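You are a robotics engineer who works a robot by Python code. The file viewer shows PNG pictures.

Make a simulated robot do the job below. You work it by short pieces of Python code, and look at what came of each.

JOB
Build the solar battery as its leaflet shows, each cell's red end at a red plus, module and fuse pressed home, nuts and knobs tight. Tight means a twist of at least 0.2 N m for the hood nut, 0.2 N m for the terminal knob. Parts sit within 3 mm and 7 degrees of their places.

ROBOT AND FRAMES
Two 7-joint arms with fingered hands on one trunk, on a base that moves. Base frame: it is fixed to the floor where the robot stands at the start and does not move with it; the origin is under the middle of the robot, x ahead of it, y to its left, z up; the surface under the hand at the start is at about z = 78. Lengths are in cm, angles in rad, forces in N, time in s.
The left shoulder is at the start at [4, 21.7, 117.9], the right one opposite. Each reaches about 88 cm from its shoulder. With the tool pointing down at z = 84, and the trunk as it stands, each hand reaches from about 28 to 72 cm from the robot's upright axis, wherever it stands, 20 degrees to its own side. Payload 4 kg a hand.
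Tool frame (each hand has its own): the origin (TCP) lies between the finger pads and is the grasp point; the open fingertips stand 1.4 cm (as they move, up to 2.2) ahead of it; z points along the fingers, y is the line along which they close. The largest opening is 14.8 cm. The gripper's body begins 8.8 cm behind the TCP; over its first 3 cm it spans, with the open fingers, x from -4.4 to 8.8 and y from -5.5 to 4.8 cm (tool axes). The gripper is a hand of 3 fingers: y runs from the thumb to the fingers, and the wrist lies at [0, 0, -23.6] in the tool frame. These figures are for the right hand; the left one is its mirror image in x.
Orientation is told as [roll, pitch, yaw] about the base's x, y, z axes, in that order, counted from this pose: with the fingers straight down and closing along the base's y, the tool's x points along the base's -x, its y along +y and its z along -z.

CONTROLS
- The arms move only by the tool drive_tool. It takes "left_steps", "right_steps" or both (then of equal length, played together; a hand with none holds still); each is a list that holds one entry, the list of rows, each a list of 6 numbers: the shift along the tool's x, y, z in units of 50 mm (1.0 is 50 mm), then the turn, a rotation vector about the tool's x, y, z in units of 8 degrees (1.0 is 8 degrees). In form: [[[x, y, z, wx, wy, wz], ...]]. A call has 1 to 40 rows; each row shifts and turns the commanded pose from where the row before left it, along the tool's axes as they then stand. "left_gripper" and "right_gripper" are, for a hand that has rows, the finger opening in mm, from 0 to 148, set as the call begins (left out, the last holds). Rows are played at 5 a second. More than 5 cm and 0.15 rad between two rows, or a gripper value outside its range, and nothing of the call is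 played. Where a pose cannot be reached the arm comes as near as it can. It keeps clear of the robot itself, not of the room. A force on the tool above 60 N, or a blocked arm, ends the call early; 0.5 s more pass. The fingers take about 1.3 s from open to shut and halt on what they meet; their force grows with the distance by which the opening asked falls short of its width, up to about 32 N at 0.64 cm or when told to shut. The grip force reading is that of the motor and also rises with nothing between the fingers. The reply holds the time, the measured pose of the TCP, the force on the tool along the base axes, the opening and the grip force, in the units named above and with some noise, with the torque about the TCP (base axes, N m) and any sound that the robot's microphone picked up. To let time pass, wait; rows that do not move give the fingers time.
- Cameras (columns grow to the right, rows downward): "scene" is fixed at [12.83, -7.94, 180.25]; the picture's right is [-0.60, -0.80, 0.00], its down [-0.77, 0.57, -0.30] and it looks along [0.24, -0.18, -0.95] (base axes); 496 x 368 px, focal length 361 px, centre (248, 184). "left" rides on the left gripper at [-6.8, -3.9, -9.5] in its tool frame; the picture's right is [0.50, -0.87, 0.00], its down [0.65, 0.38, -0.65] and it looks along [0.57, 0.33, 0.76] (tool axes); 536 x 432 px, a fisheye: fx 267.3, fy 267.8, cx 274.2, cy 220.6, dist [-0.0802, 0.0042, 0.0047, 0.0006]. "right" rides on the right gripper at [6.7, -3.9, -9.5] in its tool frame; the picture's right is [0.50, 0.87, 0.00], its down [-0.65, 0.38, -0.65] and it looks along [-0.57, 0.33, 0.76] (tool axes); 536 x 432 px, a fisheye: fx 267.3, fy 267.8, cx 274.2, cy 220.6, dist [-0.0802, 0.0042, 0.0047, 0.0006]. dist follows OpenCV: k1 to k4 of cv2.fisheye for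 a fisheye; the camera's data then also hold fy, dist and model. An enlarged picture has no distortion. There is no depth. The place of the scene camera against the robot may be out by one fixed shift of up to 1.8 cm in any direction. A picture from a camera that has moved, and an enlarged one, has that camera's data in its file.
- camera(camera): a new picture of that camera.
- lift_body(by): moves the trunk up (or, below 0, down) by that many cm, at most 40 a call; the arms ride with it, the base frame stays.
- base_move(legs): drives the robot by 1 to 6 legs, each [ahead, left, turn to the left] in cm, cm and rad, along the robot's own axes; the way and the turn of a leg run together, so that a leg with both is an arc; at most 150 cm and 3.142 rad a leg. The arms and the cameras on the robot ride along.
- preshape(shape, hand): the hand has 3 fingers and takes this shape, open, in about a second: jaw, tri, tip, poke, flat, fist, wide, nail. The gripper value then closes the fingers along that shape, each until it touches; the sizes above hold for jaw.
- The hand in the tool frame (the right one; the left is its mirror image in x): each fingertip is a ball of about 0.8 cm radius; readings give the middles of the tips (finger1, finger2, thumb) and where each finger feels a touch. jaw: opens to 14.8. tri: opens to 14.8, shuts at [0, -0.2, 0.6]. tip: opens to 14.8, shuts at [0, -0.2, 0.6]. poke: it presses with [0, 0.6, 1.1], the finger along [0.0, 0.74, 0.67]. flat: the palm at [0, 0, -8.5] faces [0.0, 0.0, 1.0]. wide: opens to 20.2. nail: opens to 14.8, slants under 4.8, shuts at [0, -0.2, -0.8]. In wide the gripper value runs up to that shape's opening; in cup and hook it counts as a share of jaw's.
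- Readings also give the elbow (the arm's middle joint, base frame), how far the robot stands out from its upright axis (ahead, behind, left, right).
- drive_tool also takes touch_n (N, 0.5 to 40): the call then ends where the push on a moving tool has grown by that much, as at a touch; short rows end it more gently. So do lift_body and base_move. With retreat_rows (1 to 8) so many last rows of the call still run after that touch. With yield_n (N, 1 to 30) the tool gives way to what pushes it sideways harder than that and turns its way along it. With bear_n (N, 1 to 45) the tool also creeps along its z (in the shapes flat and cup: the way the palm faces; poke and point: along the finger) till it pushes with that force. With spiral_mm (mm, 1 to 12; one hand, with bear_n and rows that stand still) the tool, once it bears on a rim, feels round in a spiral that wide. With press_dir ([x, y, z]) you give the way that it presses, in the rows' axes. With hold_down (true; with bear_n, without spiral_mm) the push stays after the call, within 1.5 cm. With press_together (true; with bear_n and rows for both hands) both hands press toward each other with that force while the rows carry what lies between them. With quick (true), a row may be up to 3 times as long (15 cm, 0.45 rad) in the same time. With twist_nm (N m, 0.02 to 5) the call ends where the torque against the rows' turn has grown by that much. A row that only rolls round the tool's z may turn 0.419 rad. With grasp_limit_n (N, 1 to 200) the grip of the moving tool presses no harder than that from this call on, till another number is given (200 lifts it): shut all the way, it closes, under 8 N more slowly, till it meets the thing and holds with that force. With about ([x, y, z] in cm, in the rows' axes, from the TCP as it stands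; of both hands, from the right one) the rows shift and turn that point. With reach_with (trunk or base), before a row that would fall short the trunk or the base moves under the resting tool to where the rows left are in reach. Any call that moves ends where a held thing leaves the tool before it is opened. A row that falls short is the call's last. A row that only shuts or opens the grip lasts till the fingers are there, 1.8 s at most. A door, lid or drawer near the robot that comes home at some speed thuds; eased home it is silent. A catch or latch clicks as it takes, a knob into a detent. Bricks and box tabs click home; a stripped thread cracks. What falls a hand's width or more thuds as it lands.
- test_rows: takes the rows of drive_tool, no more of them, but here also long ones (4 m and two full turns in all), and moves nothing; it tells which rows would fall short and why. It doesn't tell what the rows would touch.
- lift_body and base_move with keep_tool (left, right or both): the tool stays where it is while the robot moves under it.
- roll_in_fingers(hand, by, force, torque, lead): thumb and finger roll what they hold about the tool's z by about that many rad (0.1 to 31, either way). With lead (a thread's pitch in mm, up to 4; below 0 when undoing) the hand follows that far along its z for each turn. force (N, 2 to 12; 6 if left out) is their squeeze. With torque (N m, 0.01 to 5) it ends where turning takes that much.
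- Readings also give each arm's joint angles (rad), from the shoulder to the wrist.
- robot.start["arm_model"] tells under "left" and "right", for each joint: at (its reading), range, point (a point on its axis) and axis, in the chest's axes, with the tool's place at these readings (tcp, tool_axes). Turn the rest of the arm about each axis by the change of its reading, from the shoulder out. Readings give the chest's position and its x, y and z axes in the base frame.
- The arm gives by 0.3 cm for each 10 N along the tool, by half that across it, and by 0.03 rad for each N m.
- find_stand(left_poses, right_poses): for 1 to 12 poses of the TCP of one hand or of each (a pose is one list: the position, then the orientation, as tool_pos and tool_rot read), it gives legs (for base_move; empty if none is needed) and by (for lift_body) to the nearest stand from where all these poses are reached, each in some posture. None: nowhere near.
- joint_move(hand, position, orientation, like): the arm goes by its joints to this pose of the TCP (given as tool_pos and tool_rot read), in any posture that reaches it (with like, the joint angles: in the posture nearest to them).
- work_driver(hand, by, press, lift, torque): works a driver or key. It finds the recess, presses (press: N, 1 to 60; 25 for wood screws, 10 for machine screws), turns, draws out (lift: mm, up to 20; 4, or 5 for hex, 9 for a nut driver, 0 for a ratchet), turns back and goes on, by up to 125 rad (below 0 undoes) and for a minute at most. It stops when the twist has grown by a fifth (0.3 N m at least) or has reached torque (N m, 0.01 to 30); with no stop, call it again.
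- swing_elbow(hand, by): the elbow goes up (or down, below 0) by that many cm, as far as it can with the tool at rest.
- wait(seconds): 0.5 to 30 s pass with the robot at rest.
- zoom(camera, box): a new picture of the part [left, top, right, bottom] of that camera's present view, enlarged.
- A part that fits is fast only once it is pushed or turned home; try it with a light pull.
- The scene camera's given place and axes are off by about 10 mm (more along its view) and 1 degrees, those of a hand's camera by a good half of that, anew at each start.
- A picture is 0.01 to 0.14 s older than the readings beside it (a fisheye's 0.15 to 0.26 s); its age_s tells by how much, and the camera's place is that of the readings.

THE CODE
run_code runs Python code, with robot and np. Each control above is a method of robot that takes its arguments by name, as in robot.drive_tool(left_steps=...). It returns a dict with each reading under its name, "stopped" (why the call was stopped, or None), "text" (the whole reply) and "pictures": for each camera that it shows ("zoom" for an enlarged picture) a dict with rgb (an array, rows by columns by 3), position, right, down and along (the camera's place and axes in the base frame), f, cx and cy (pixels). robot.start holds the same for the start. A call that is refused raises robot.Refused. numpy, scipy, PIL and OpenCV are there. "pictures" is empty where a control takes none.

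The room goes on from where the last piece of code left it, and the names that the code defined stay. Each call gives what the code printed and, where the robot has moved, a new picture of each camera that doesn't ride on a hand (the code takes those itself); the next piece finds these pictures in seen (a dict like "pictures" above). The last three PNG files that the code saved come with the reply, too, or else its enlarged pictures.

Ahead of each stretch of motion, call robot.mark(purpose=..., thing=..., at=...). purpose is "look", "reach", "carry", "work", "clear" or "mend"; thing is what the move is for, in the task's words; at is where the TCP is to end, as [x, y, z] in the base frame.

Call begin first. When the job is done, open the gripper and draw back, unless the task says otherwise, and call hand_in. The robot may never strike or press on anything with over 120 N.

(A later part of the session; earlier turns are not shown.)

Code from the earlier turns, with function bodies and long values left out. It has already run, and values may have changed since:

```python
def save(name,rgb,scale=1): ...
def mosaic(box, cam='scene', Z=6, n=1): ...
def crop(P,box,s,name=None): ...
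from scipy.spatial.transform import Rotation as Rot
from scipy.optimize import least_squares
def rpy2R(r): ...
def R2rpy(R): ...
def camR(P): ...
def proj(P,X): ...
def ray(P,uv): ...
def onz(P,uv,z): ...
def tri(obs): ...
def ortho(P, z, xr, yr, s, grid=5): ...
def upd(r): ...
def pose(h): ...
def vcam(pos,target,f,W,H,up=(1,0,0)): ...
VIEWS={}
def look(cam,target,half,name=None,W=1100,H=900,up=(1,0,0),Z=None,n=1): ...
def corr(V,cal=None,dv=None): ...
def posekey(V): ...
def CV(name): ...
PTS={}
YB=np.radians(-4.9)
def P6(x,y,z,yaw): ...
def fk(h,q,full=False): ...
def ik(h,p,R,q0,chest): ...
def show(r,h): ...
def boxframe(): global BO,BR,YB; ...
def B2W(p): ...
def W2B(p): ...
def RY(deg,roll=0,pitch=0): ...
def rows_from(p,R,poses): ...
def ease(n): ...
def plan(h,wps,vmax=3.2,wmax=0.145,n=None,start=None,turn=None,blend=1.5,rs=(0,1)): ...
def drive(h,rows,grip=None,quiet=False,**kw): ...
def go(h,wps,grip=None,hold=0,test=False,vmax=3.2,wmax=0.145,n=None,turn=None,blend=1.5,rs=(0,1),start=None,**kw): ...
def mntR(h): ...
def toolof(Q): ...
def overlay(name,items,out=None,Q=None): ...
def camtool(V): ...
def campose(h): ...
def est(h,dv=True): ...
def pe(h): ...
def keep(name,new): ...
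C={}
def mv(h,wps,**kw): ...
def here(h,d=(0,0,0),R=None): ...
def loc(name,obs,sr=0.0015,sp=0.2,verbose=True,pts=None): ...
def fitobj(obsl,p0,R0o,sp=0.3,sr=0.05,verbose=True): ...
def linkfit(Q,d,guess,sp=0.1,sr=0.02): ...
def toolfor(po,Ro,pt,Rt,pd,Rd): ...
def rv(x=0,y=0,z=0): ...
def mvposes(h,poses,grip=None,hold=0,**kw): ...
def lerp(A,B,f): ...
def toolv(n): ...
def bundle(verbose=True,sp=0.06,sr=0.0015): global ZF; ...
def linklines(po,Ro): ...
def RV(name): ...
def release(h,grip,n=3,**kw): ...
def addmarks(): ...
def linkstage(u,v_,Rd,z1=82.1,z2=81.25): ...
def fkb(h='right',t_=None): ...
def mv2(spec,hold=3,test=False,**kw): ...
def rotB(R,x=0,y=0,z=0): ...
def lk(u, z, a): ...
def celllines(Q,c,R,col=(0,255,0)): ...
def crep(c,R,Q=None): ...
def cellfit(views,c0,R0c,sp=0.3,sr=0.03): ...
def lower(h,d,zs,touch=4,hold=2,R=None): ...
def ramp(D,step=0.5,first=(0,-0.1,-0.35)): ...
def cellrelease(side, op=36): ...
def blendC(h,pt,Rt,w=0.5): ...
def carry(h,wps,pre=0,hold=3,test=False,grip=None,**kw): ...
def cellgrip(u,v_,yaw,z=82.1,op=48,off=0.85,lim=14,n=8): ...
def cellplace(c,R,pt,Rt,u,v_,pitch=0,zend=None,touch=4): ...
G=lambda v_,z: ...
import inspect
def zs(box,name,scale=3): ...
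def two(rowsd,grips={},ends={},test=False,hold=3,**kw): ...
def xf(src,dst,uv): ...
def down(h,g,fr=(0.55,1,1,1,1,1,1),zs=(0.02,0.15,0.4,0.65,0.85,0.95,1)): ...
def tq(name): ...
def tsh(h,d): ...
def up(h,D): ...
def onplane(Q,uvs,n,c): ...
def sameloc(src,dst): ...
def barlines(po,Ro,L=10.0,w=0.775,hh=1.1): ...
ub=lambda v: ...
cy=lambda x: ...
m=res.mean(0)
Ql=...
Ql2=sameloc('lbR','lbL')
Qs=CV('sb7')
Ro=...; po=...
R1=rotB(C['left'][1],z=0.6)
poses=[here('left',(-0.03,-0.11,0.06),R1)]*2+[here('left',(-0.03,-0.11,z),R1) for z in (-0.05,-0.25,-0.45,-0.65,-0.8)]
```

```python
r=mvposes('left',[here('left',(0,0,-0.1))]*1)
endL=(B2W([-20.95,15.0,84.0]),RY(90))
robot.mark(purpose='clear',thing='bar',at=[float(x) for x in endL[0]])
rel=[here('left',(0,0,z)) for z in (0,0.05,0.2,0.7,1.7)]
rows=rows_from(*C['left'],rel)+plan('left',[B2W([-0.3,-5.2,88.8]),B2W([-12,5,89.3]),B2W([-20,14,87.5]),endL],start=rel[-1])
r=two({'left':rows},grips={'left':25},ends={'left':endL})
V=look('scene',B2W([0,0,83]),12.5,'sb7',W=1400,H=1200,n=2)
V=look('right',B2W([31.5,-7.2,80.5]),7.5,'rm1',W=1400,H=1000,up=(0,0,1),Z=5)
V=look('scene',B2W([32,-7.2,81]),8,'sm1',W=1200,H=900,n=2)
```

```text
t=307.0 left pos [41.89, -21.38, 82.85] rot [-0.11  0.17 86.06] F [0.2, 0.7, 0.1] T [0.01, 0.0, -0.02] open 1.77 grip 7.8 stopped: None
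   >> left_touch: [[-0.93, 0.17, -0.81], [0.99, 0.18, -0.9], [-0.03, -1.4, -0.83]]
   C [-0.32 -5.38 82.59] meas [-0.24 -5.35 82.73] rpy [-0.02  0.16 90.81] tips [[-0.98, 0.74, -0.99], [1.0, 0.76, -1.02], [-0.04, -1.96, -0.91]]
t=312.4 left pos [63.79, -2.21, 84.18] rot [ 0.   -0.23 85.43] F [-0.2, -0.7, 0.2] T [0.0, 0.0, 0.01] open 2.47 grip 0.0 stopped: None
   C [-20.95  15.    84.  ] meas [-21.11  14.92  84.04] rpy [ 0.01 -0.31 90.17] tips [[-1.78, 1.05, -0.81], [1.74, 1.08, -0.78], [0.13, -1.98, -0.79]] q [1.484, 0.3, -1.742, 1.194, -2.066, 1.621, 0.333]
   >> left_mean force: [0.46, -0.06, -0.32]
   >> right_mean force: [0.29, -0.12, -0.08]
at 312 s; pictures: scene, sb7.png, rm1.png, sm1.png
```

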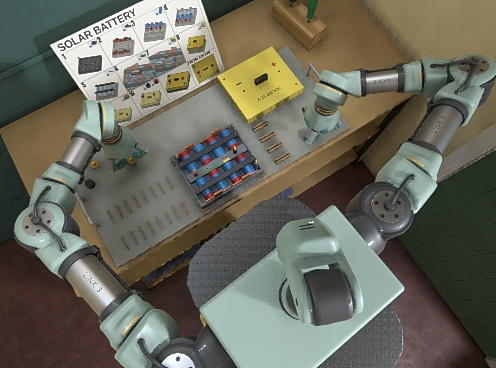

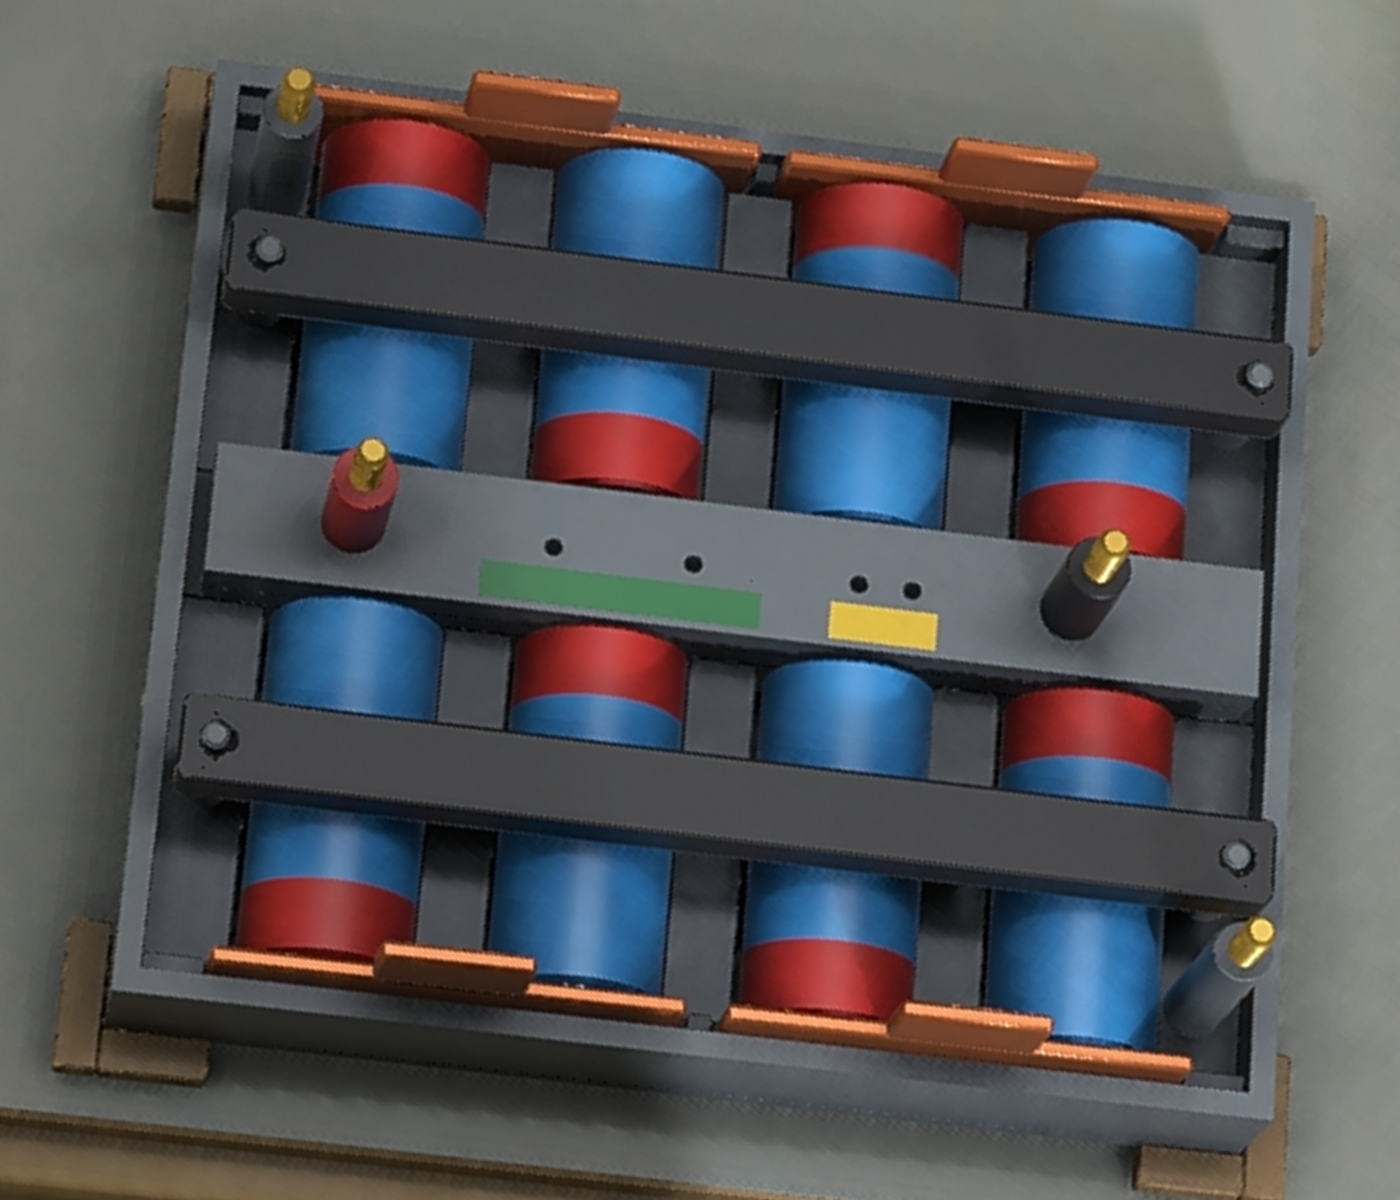

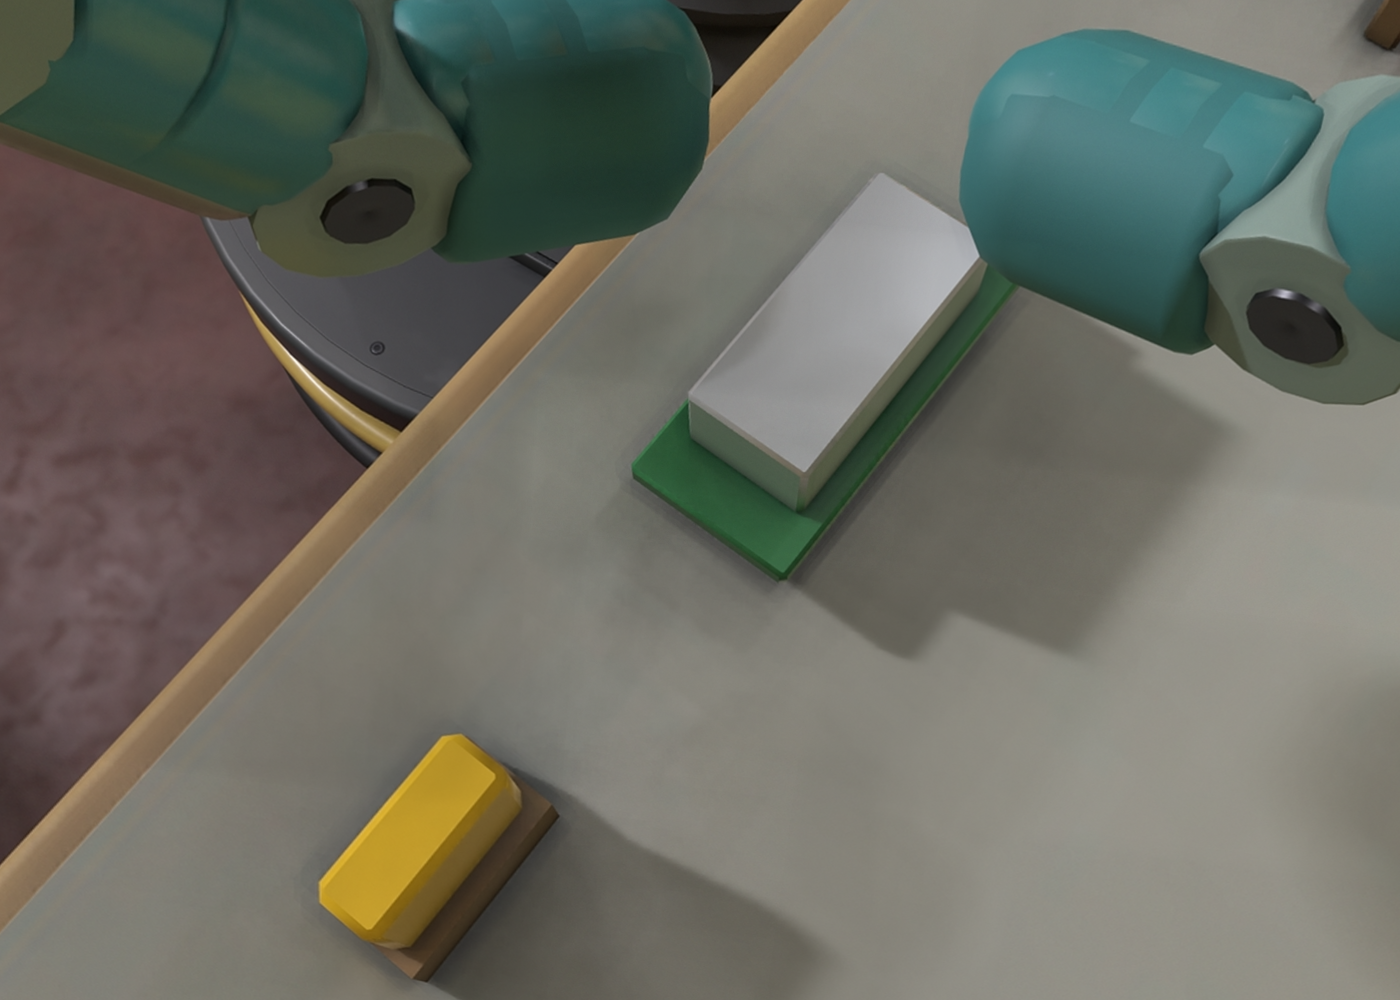

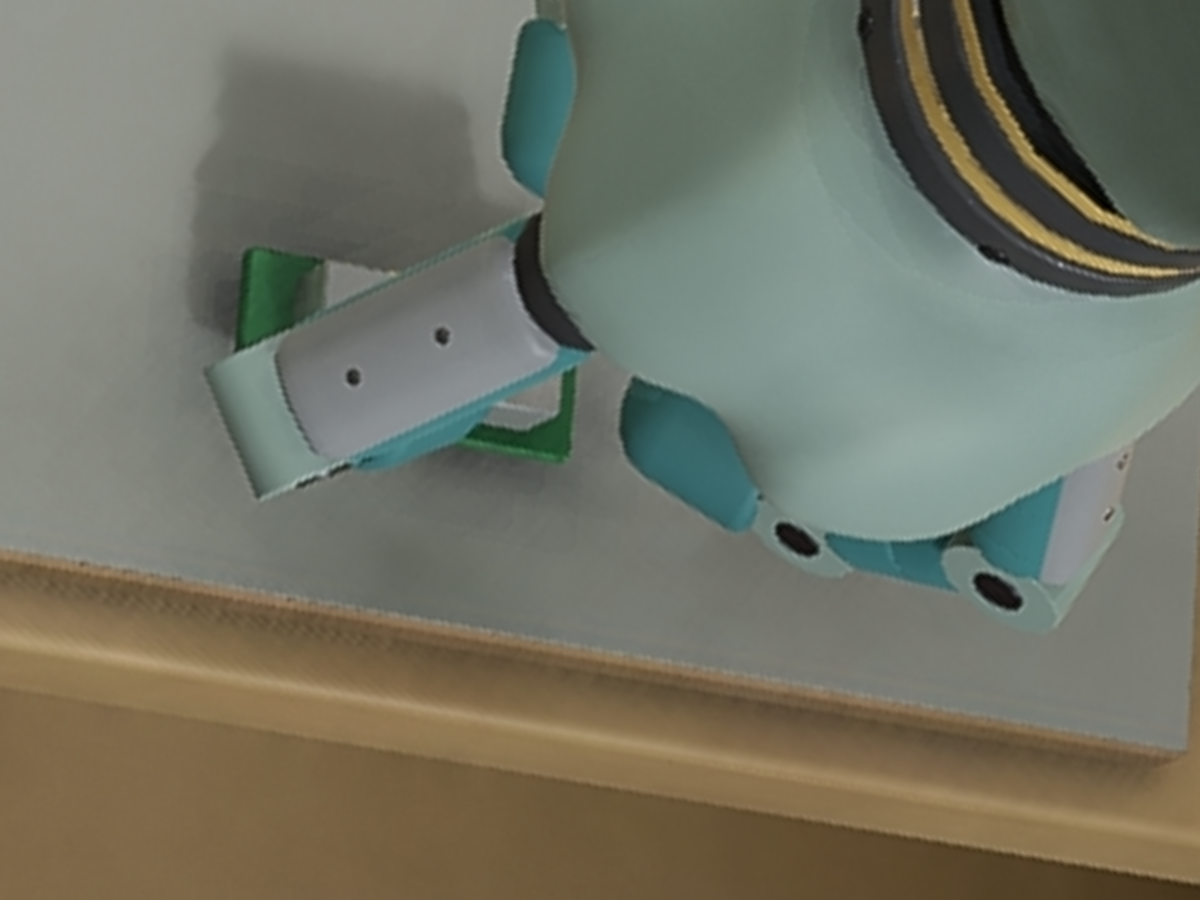

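```python
for k in ['modFL','modFR','modNR','modNL','pcbNL','pcbFL','pcbFR','pcbNR','fuFL','fuFR']: print(k,np.round(W2B(PTS[k]),2))
Qs=CV('sm1')
for nm,uv,z in [('pcbFL',(246,247),80.0),('pcbNR',(571,456),80.0),('modFL',(328,262),81.15),('trNR',(1188,750),79.05)]: print(nm,np.round(W2B(onz(Qs,[uv],z)[0]),2))
Qr=loc('rm1',{'modNL':(881,174),'modNR':(689,396),'modFR':(806,473),'pcbNR':(632,466),'pcbFR':(782,571)})
for z in (81.1,81.2):
    P=[W2B(x) for x in onz(Qr,[(881,174),(689,396),(806,473)],z)];print(np.round(P,2).tolist())
def onvert(Q,uv,X):
    "height at which the ray passes the vertical through X"
    d=ray(Q,uv)[0];t=((X[:2]-Q['position'][:2])@d[:2])/(d[:2]@d[:2]);return (Q['position']+d*t)[2]
X=onz(Qr,[(806,473)],81.15)[0];print('block bottom',onvert(Qr,(802,513),X))
X=onz(Qr,[(782,571)],80.0)[0];print('pcb',W2B(X),'bottom',onvert(Qr,(780,582),X))
for nm,uv,z in [('fuse top',(447,739),81.3),('',(492,776),81.3),('',(370,931),81.3),('',(324,895),81.3),('holder',(554,808),79.8),('holder',(417,979),79.8)]: print(nm,np.round(W2B(onz(Qr,[uv],z)[0]),2))
V=look('left',B2W([-1,0,83]),9,'ls1',W=1300,H=800,up=(0,0,1),Z=6)
overlay('rm1',[('pt',PTS[k],k) for k in ['modFL','modFR','modNR','modNL','pcbNL','pcbFL','pcbFR','pcbNR','fuFL','fuFR']],out='o1',Q=Qr)
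```

```text
modFL [27.54 -6.48 81.13]
modFR [31.04 -6.46 81.19]
modNR [31.   -7.98 81.31]
modNL [27.51 -7.99 81.2 ]
pcbNL [26.81 -8.34 80.11]
pcbFL [26.82 -6.19 80.03]
pcbFR [31.79 -6.15 79.91]
pcbNR [31.74 -8.3  80.02]
fuFL [35.31 -6.93 81.36]
fuFR [37.14 -6.91 81.24]
pcbFL [26.79 -6.18 80.  ]
pcbNR [31.8  -8.25 80.  ]
modFL [27.54 -6.51 81.15]
trNR [ 42.08 -10.63  79.05]
loc rm1 d [-0.024 -0.065  0.2  ] [-0.006  0.001  0.008] res {'modNL': [-2.3, -1.0], 'modNR': [4.8, -9.5], 'modFR': [-1.2, 0.1], 'pcbNR': [0.8, 0.8], 'pcbFR': [-0.8, 10.2]} 
  tool box [29.36 -7.72 85.19] rpy [ 0.12  0.05 90.08]
[[27.44, -7.99, 81.1], [31.04, -8.01, 81.1], [31.0, -6.47, 81.1]]
[[27.51, -7.96, 81.2], [31.08, -7.98, 81.2], [31.04, -6.45, 81.2]]
block bottom 79.97568996428261
pcb [31.709 -6.199 80.   ] bottom 79.6033993576614
fuse top [35.48 -7.55 81.3 ]
 [35.48 -6.96 81.3 ]
 [37.26 -6.92 81.3 ]
 [37.29 -7.48 81.3 ]
holder [35.26 -6.57 79.8 ]
holder [37.44 -6.57 79.8 ]
at 312 s; pictures: ls1.png, o1.png
```

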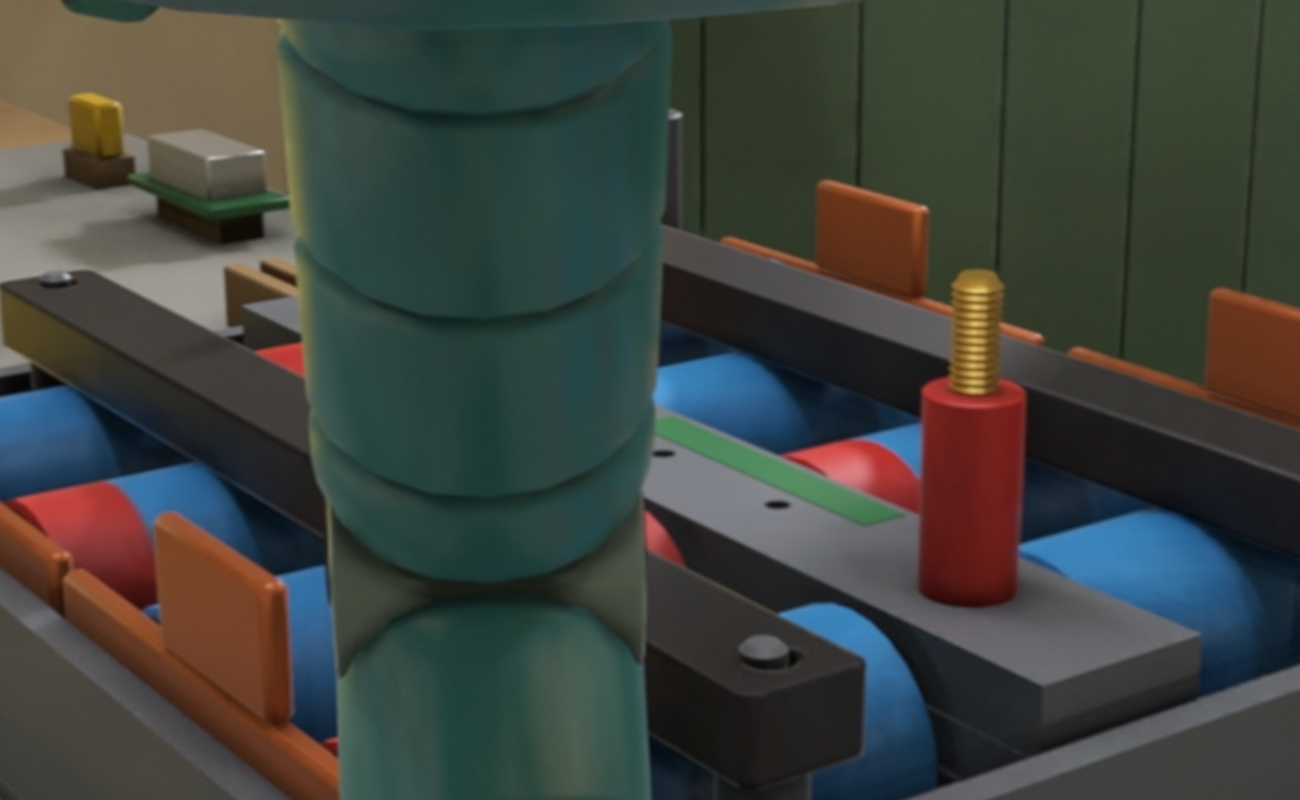

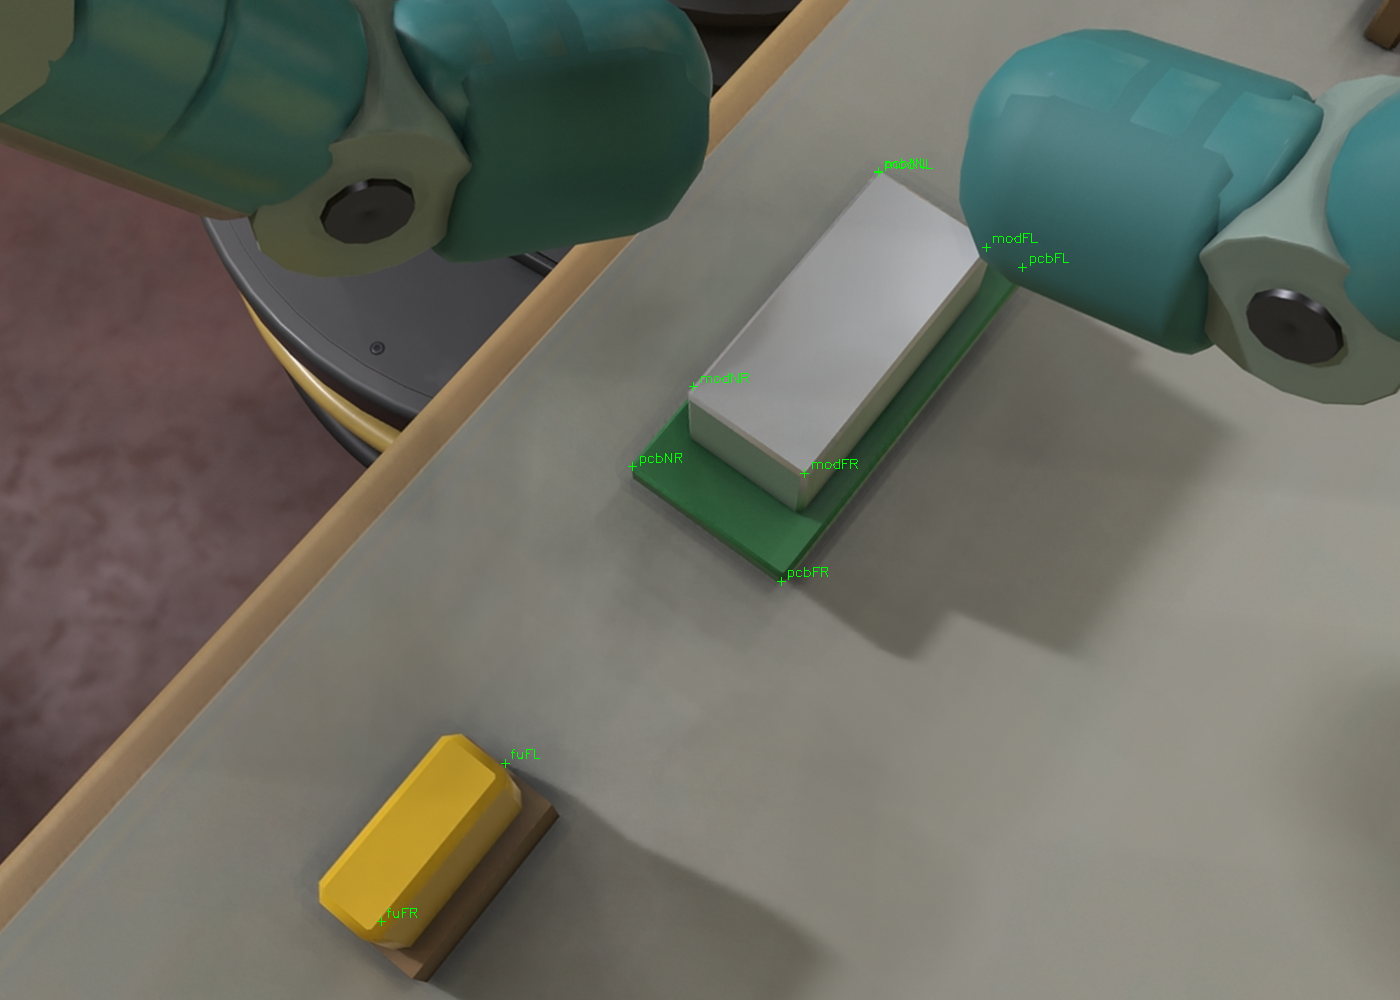

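```python
blendC('right',*Qr['toolpose'],w=0.7)
gR=(B2W([29.28,-7.85,81.33]),RY(90.2))
robot.mark(purpose='reach',thing='module',at=[float(x) for x in gR[0]])
r=upd(robot.preshape(shape='jaw',hand='right'));show(r,'right')
rows=down('right',gR,fr=(0.3,0.6,1,1,1,1,1,1,1,1,1),zs=(0.0,0.01,0.03,0.08,0.16,0.28,0.45,0.62,0.8,0.93,1))
r=two({'right':rows},grips={'right':34},ends={'right':gR},hold=3,touch_n=5)
V=look('right',B2W([30.5,-7.2,80.5]),5.5,'rm1',W=1200,H=900,up=(0,0,1),Z=5)
```

```text
chain now [29.33 -7.73 85.13]
t=313.3 right pos [37.0, -50.74, 84.71] rot [ 0.17  0.06 85.31] F [-0.4, 0.1, -0.5] T [0.01, 0.03, -0.01] open 14.39 grip 0.0 stopped: None
t=316.4 right pos [36.81, -50.56, 81.13] rot [ 0.17  0.06 85.31] F [-0.5, 0.8, 0.9] T [-0.01, -0.01, -0.04] open 3.51 grip 0.1 stopped: None
   C [29.28 -7.85 81.33] meas [29.23 -7.99 81.19] rpy [ 0.18  0.08 90.1 ] tips [[2.05, 1.17, 0.59], [-2.17, 1.19, 0.65], [-0.03, -2.49, 0.61]] q [1.461, 1.361, -1.934, 2.236, -2.313, 1.449, 0.607]
   >> left_mean force: [-0.09, -0.25, 0.56]
   >> right_mean force: [0.02, -0.04, 0.11]
at 316 s; pictures: scene, rm1.png
```

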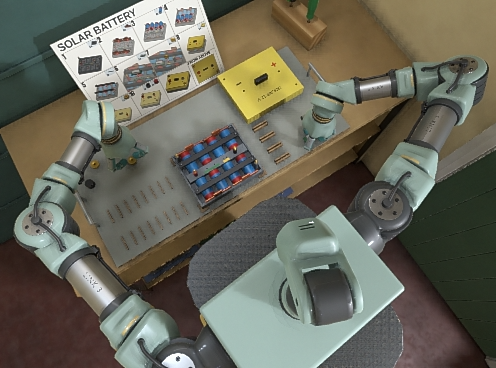

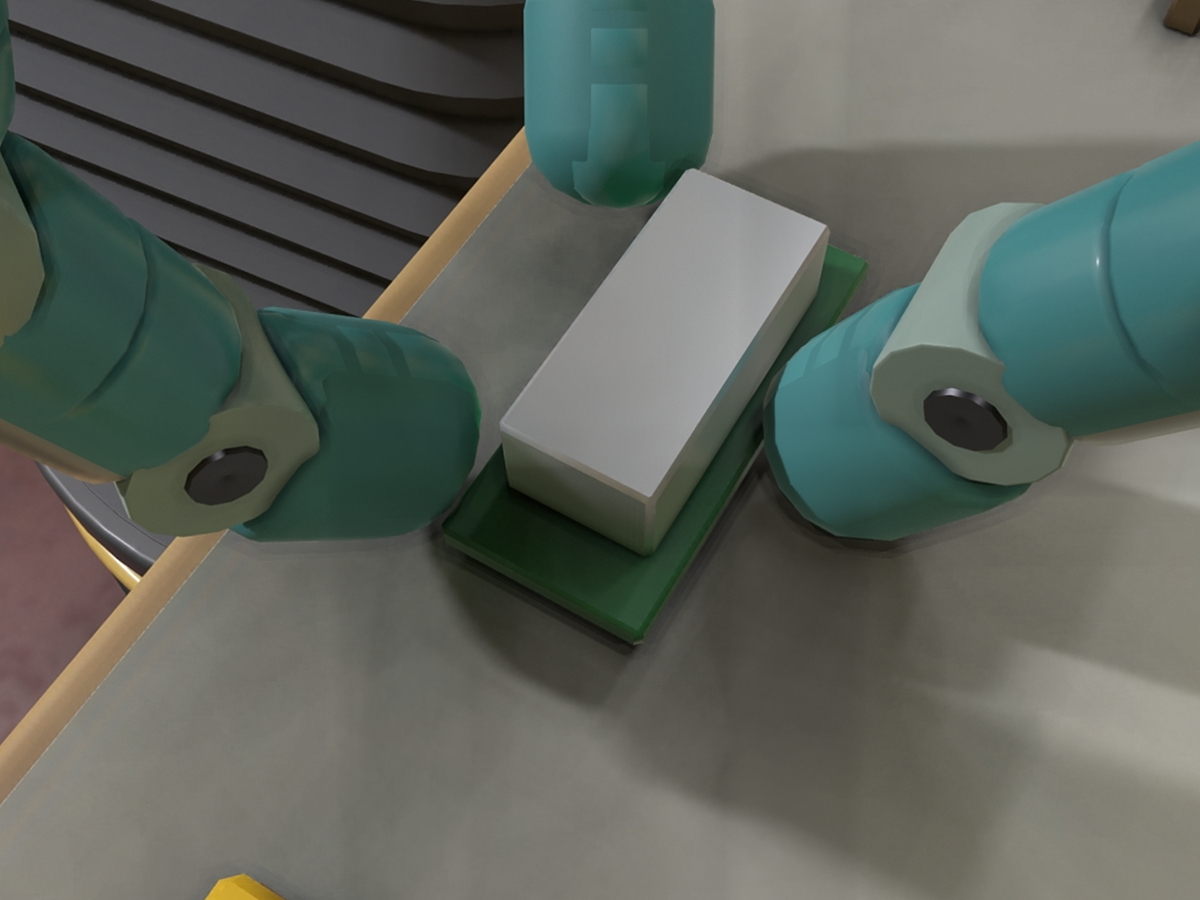

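```python
T=camtool(VIEWS['rm1'])
obs={'tNL':(690,168),'tFL':(829,228),'tFR':(651,499),'tNR':(500,425),'bFR':(649,556),'bNR':(509,485),'pFL':(867,262),'pFR':(641,632),'pNR':(443,525),'qFR':(637,645)}
def modpts(a=1.775,b=0.765,h=1.15,A=2.5,Bw=1.075,t=0.25):
    d={}
    for k,(sx,sy) in {'NL':(-1,-1),'FL':(-1,1),'FR':(1,1),'NR':(1,-1)}.items():
        d['t'+k]=np.array([sx*a,sy*b,0]);d['b'+k]=np.array([sx*a,sy*b,-h]);d['p'+k]=np.array([sx*A,sy*Bw,-h]);d['q'+k]=np.array([sx*A,sy*Bw,-h-t])
    return d
R0=np.diag([1.,-1,-1])
def f(x):
    M=modpts(1.775,*x[6:]);R=Rot.from_rotvec(x[3:6]).as_matrix()@R0
    return np.r_[np.concatenate([proj(T,x[:3]+R@M[k])[0]-uv for k,uv in obs.items()]),x[3:6]/0.01]
s=least_squares(f,np.r_[0,-0.6,0.1,0,0,0,0.765,1.15,2.5,1.075,0.25]);print(np.round(s.x,3),np.degrees(s.x[3:6]),np.round(s.fun,1))
```

```text
[ 0.128 -0.752  0.186  0.004  0.002 -0.     0.773  1.089  2.471  1.072  0.319] [ 0.245  0.087 -0.012] [-0.   0.5 -0.6 -0.8  0.4  1.2  0.7 -1.  -0.6  0.7 -0.1 -0.8  0.3  0.2 -1.6 -0.7 -0.2  0.5  1.7  0.1  0.4  0.2 -0. ]
at 316 s; pictures: none, as the robot has not moved
```

```python
MOD=modpts(1.775,0.773,1.09,2.47,1.072,0.3)
r=mvposes('right',[tsh('right',(0.1,-0.12,0.1))]*7,grip=0,grasp_limit_n=12)
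V=look('right',B2W([30.5,-7.2,80.5]),5.5,'rm2',W=1200,H=900,up=(0,0,1),Z=5)
```

```text
t=318.4 right pos [36.73, -50.75, 81.02] rot [ 0.4   0.   85.43] F [-4.2, 0.9, 4.3] T [-0.04, 0.0, 0.0] open 1.73 grip 4.7 stopped: None
   >> left_mean force: [0.05, 0.12, -0.04]
   >> right_mean force: [-3.14, 0.34, 3.26]
   >> right_touch: [[0.51, 0.36, 0.68], [-0.5, 0.33, 0.72], [-0.04, -2.02, 0.95]]
   C [29.38 -7.73 81.23] meas [29.4  -8.05 81.03] rpy [ -0.01  -0.46 180.11] tips [[0.67, 0.73, 0.77], [-0.66, 0.72, 0.63], [-0.03, -2.49, 0.61]]
at 318 s; pictures: scene, rm2.png
```

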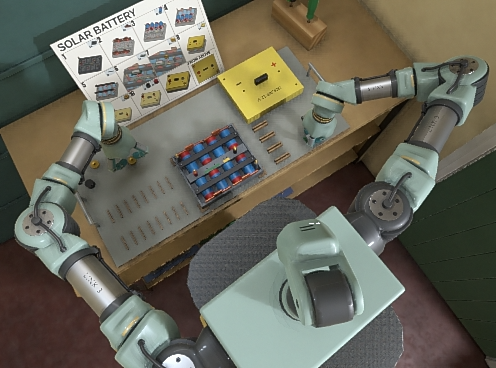

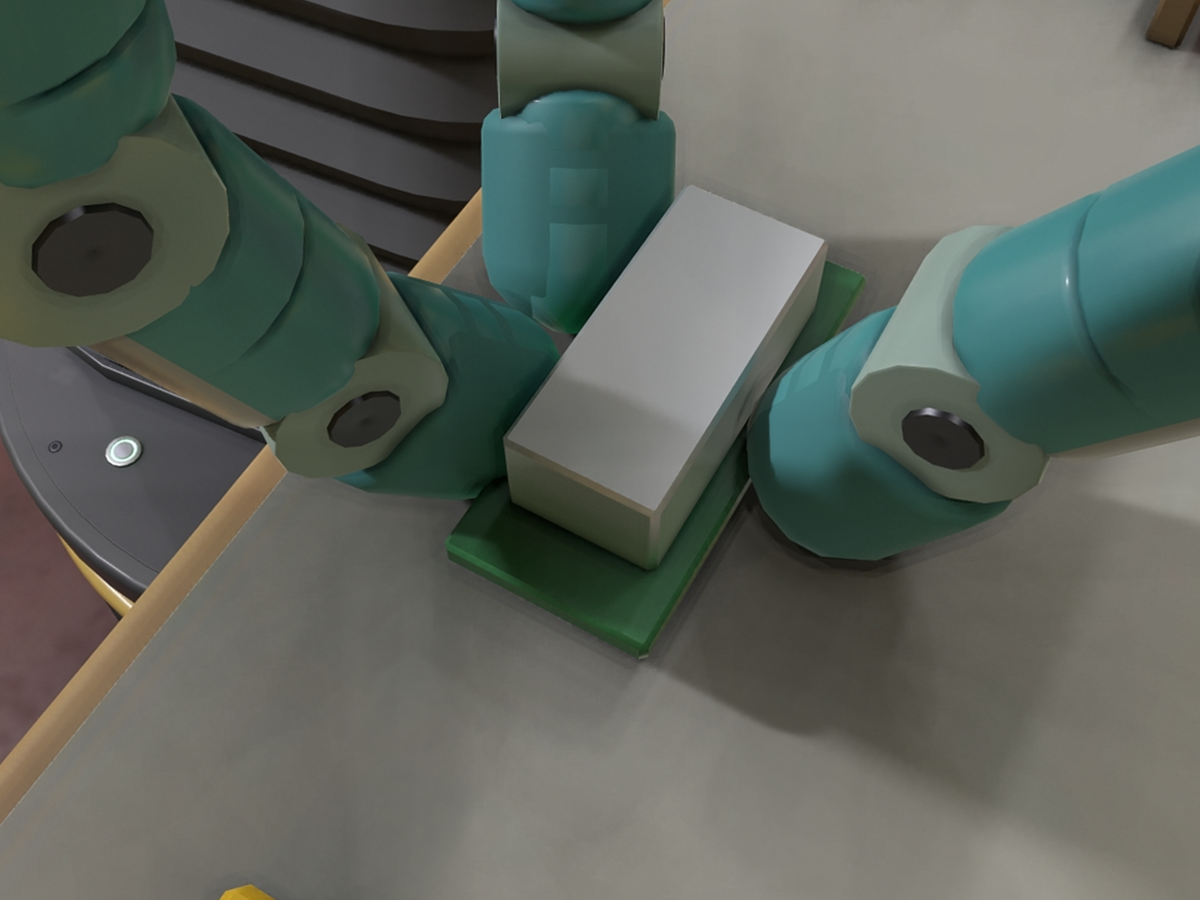

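```python
import types
R0=np.diag([-1.,1,-1])
used=set()
def names(co):
    s=set(co.co_names)
    for c in co.co_consts:
        if isinstance(c,types.CodeType): s|=names(c)
    return s
G=globals()
for k,v in list(G.items()):
    if isinstance(v,types.FunctionType) and v.__globals__ is G:
        for n_ in names(v.__code__):
            if n_ in G and not callable(G[n_]) and not isinstance(G[n_],types.ModuleType): used.add((n_,k))
from collections import defaultdict
dd=defaultdict(list)
for n_,k in used: dd[n_].append(k)
print(dict(dd))
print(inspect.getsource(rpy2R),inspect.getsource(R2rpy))
e=est('right',dv=False);print(W2B(e[0]),np.degrees(R2rpy(e[1])-[0,0,YB]),np.degrees(R2rpy(C['right'][1])-[0,0,YB]))
```

```text
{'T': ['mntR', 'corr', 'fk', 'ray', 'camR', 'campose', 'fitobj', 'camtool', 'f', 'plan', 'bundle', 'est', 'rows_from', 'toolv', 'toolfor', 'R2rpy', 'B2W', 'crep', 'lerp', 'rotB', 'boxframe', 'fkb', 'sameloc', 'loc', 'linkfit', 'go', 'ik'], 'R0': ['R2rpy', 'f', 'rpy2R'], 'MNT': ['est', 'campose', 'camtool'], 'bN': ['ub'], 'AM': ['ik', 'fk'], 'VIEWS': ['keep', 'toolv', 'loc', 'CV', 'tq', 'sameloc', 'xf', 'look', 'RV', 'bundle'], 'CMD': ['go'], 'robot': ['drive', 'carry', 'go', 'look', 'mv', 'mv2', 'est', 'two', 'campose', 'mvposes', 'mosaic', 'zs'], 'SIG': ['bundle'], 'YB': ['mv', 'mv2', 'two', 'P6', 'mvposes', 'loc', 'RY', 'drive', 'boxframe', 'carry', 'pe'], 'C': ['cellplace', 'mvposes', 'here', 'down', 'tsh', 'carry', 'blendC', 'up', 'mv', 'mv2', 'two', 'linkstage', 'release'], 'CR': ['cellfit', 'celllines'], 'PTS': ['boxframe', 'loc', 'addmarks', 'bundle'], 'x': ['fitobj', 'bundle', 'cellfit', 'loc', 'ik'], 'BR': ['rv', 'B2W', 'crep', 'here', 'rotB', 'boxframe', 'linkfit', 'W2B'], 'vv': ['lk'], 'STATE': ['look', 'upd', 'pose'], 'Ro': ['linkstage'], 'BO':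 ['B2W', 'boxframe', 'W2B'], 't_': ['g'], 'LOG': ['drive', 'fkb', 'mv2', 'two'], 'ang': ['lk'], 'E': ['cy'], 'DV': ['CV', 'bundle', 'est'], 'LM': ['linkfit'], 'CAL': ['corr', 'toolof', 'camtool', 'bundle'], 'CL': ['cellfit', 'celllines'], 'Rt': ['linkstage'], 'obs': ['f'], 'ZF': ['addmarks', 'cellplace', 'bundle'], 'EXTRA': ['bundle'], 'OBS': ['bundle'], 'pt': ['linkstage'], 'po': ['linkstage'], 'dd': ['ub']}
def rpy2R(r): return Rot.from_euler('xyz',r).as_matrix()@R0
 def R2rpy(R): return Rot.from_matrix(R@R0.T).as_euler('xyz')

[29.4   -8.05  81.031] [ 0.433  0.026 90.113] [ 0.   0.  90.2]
at 318 s; pictures: none, as the robot has not moved
```

```python
robot.mark(purpose='mend',thing='module',at=[float(x) for x in here('right',(0,0,0.25))[0]])
r=mvposes('right',[C['right'],here('right',(0,0,0.15)),here('right',(0,0,0.27))],grip=30)
r=mvposes('right',[C['right']]*7,grip=0,grasp_limit_n=12)
V=look('right',B2W([30.5,-7.2,80.5]),5.5,'rm2',W=1200,H=900,up=(0,0,1),Z=5)
```

```text
t=320.4 right pos [36.85, -50.88, 81.27] rot [ 0.06  0.17 85.37] F [0.7, 0.7, 0.4] T [0.02, -0.03, -0.02] open 2.9 grip 0.1 stopped: None
   >> right_touch: [-, -, [0.1, -1.71, 1.07]]
   C [29.38 -7.73 81.5 ] meas [29.49 -7.81 81.31] rpy [ 0.04  0.17 90.14] tips [[2.06, 1.18, 0.57], [-2.04, 1.26, 0.53], [0.04, -2.37, 0.64]]
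t=322.5 right pos [36.69, -50.8, 81.13] rot [ 0.34  0.17 85.37] F [-4.1, 1.2, 3.1] T [0.03, 0.08, -0.01] open 1.3 grip 12.1 stopped: None
   >> left_mean force: [0.01, -0.08, 0.05]
   >> right_mean force: [-2.34, 0.59, 3.09]
   >> right_touch: [[0.63, 0.39, 1.3], [-0.47, 0.32, 1.21], [0.0, -1.53, 0.62]]
   C [29.38 -7.73 81.5 ] meas [29.39 -7.97 81.26] rpy [ 0.3   0.14 90.15] tips [[0.72, 0.68, 0.55], [-0.59, 0.61, 0.71], [0.01, -2.07, 0.59]]
at 323 s; pictures: scene, rm2.png
```

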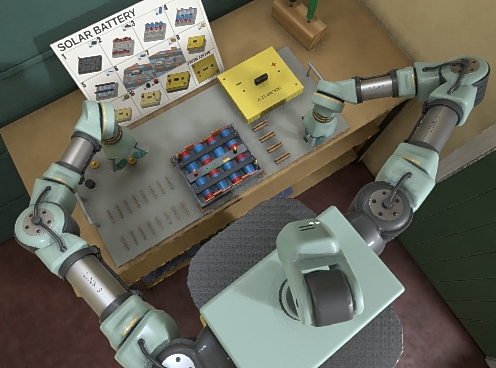

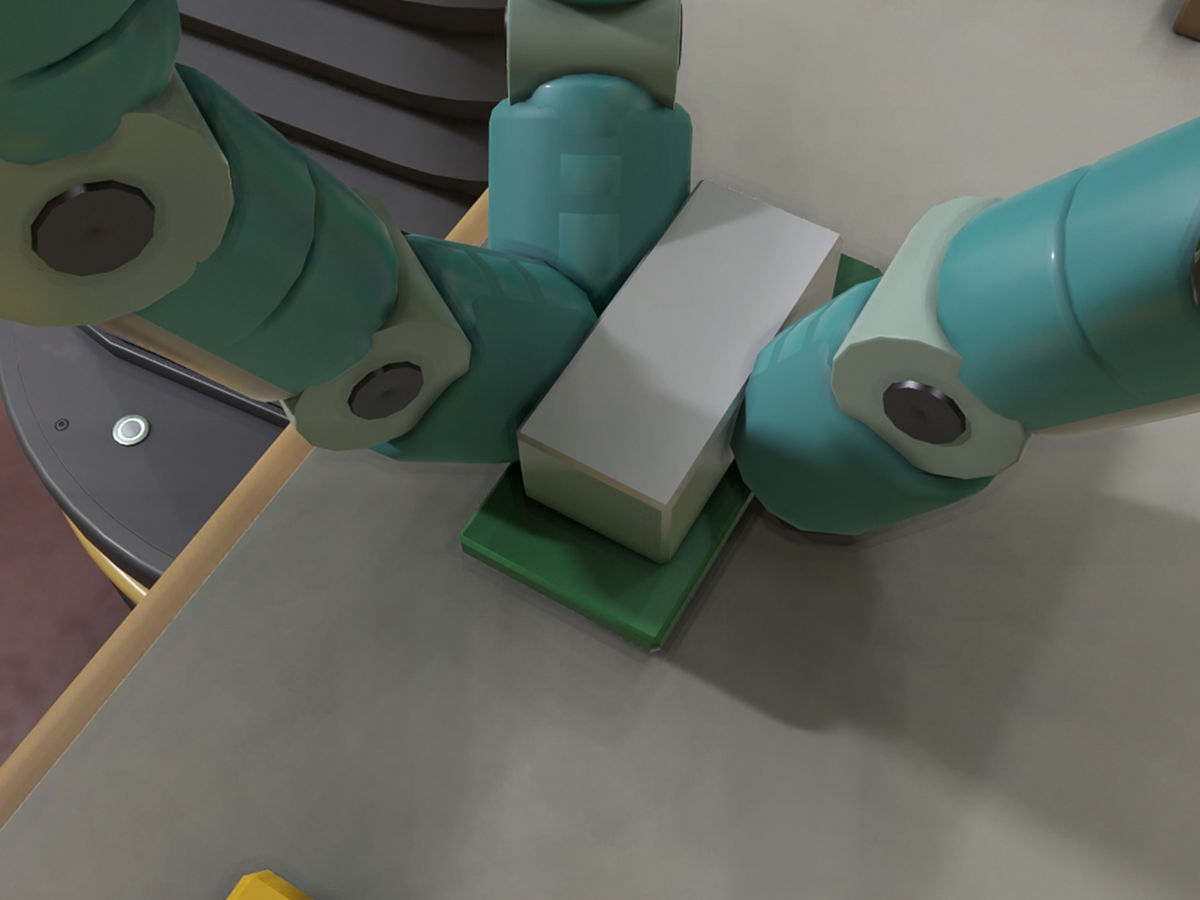

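```python
mc=np.array([0.05,-0.7,0.2])
Rd=RY(90);pd=B2W([-2.19,0,85.2])-Rd@mc;print(W2B(pd))
robot.mark(purpose='carry',thing='module',at=[float(x) for x in pd-[0,0,1.1]])
lift=[here('right',(0,-0.08,z)) for z in (0.1,0.4,0.9,1.6)]
r=mvposes('right',lift,touch_n=10)
if not r['stopped']:
    rows=plan('right',[B2W([28.5,-7.6,86.5]),B2W([18,-5,89.6]),B2W([2,-1.2,89.6]),np.r_[pd[:2],88.0],(pd,Rd)],start=C['right'],vmax=2.6)
    r=two({'right':rows},ends={'right':(pd,Rd)},hold=3)
V=look('right',B2W([-1.5,0,84]),5.5,'rm3',W=1300,H=1000,up=(0,0,1),Z=5)
V=look('left',B2W([-2.2,0,83.5]),5,'ls1',W=1100,H=800,up=(0,0,1),Z=6,n=2)
V=look('scene',B2W([-2,0,84]),7,'sm2',W=1100,H=800,n=2)
```

```text
[-2.24 -0.7  85.4 ]
t=324.0 right pos [36.96, -50.88, 82.74] rot [-0.06  0.17 85.43] F [-0.1, -0.3, -0.2] T [0.0, -0.01, 0.01] open 1.28 grip 11.9 stopped: None
   >> right_touch: [[0.44, 0.42, 1.12], [-0.36, 0.38, 1.13], [-0.02, -1.67, 0.76]]
   C [29.38 -7.81 83.1 ] meas [29.56 -7.85 82.88] rpy [-0.09  0.19 90.2 ] tips [[0.63, 0.66, 0.55], [-0.5, 0.67, 0.64], [0.01, -2.07, 0.59]]
t=328.4 right pos [46.59, -19.71, 85.02] rot [-0.17 -0.11 85.37] F [-0.6, 0.6, 0.2] T [-0.01, -0.03, 0.02] open 1.28 grip 12.2 stopped: None
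   C [-2.24 -0.7  85.4 ] meas [-2.37 -0.69 85.05] rpy [-0.12 -0.11 90.1 ] tips [[0.63, 0.66, 0.55], [-0.5, 0.67, 0.64], [0.01, -2.07, 0.59]] q [1.473, 0.44, -1.73, 1.976, -2.258, 1.705, 1.122]
   >> left_mean force: [-0.03, 0.08, 0.0]
   >> right_mean force: [0.09, -0.1, -0.18]
   >> right_touch: [-, [-0.25, 0.35, 1.11], [0.02, -1.72, 0.7]]
at 328 s; pictures: scene, rm3.png, ls1.png, sm2.png
```

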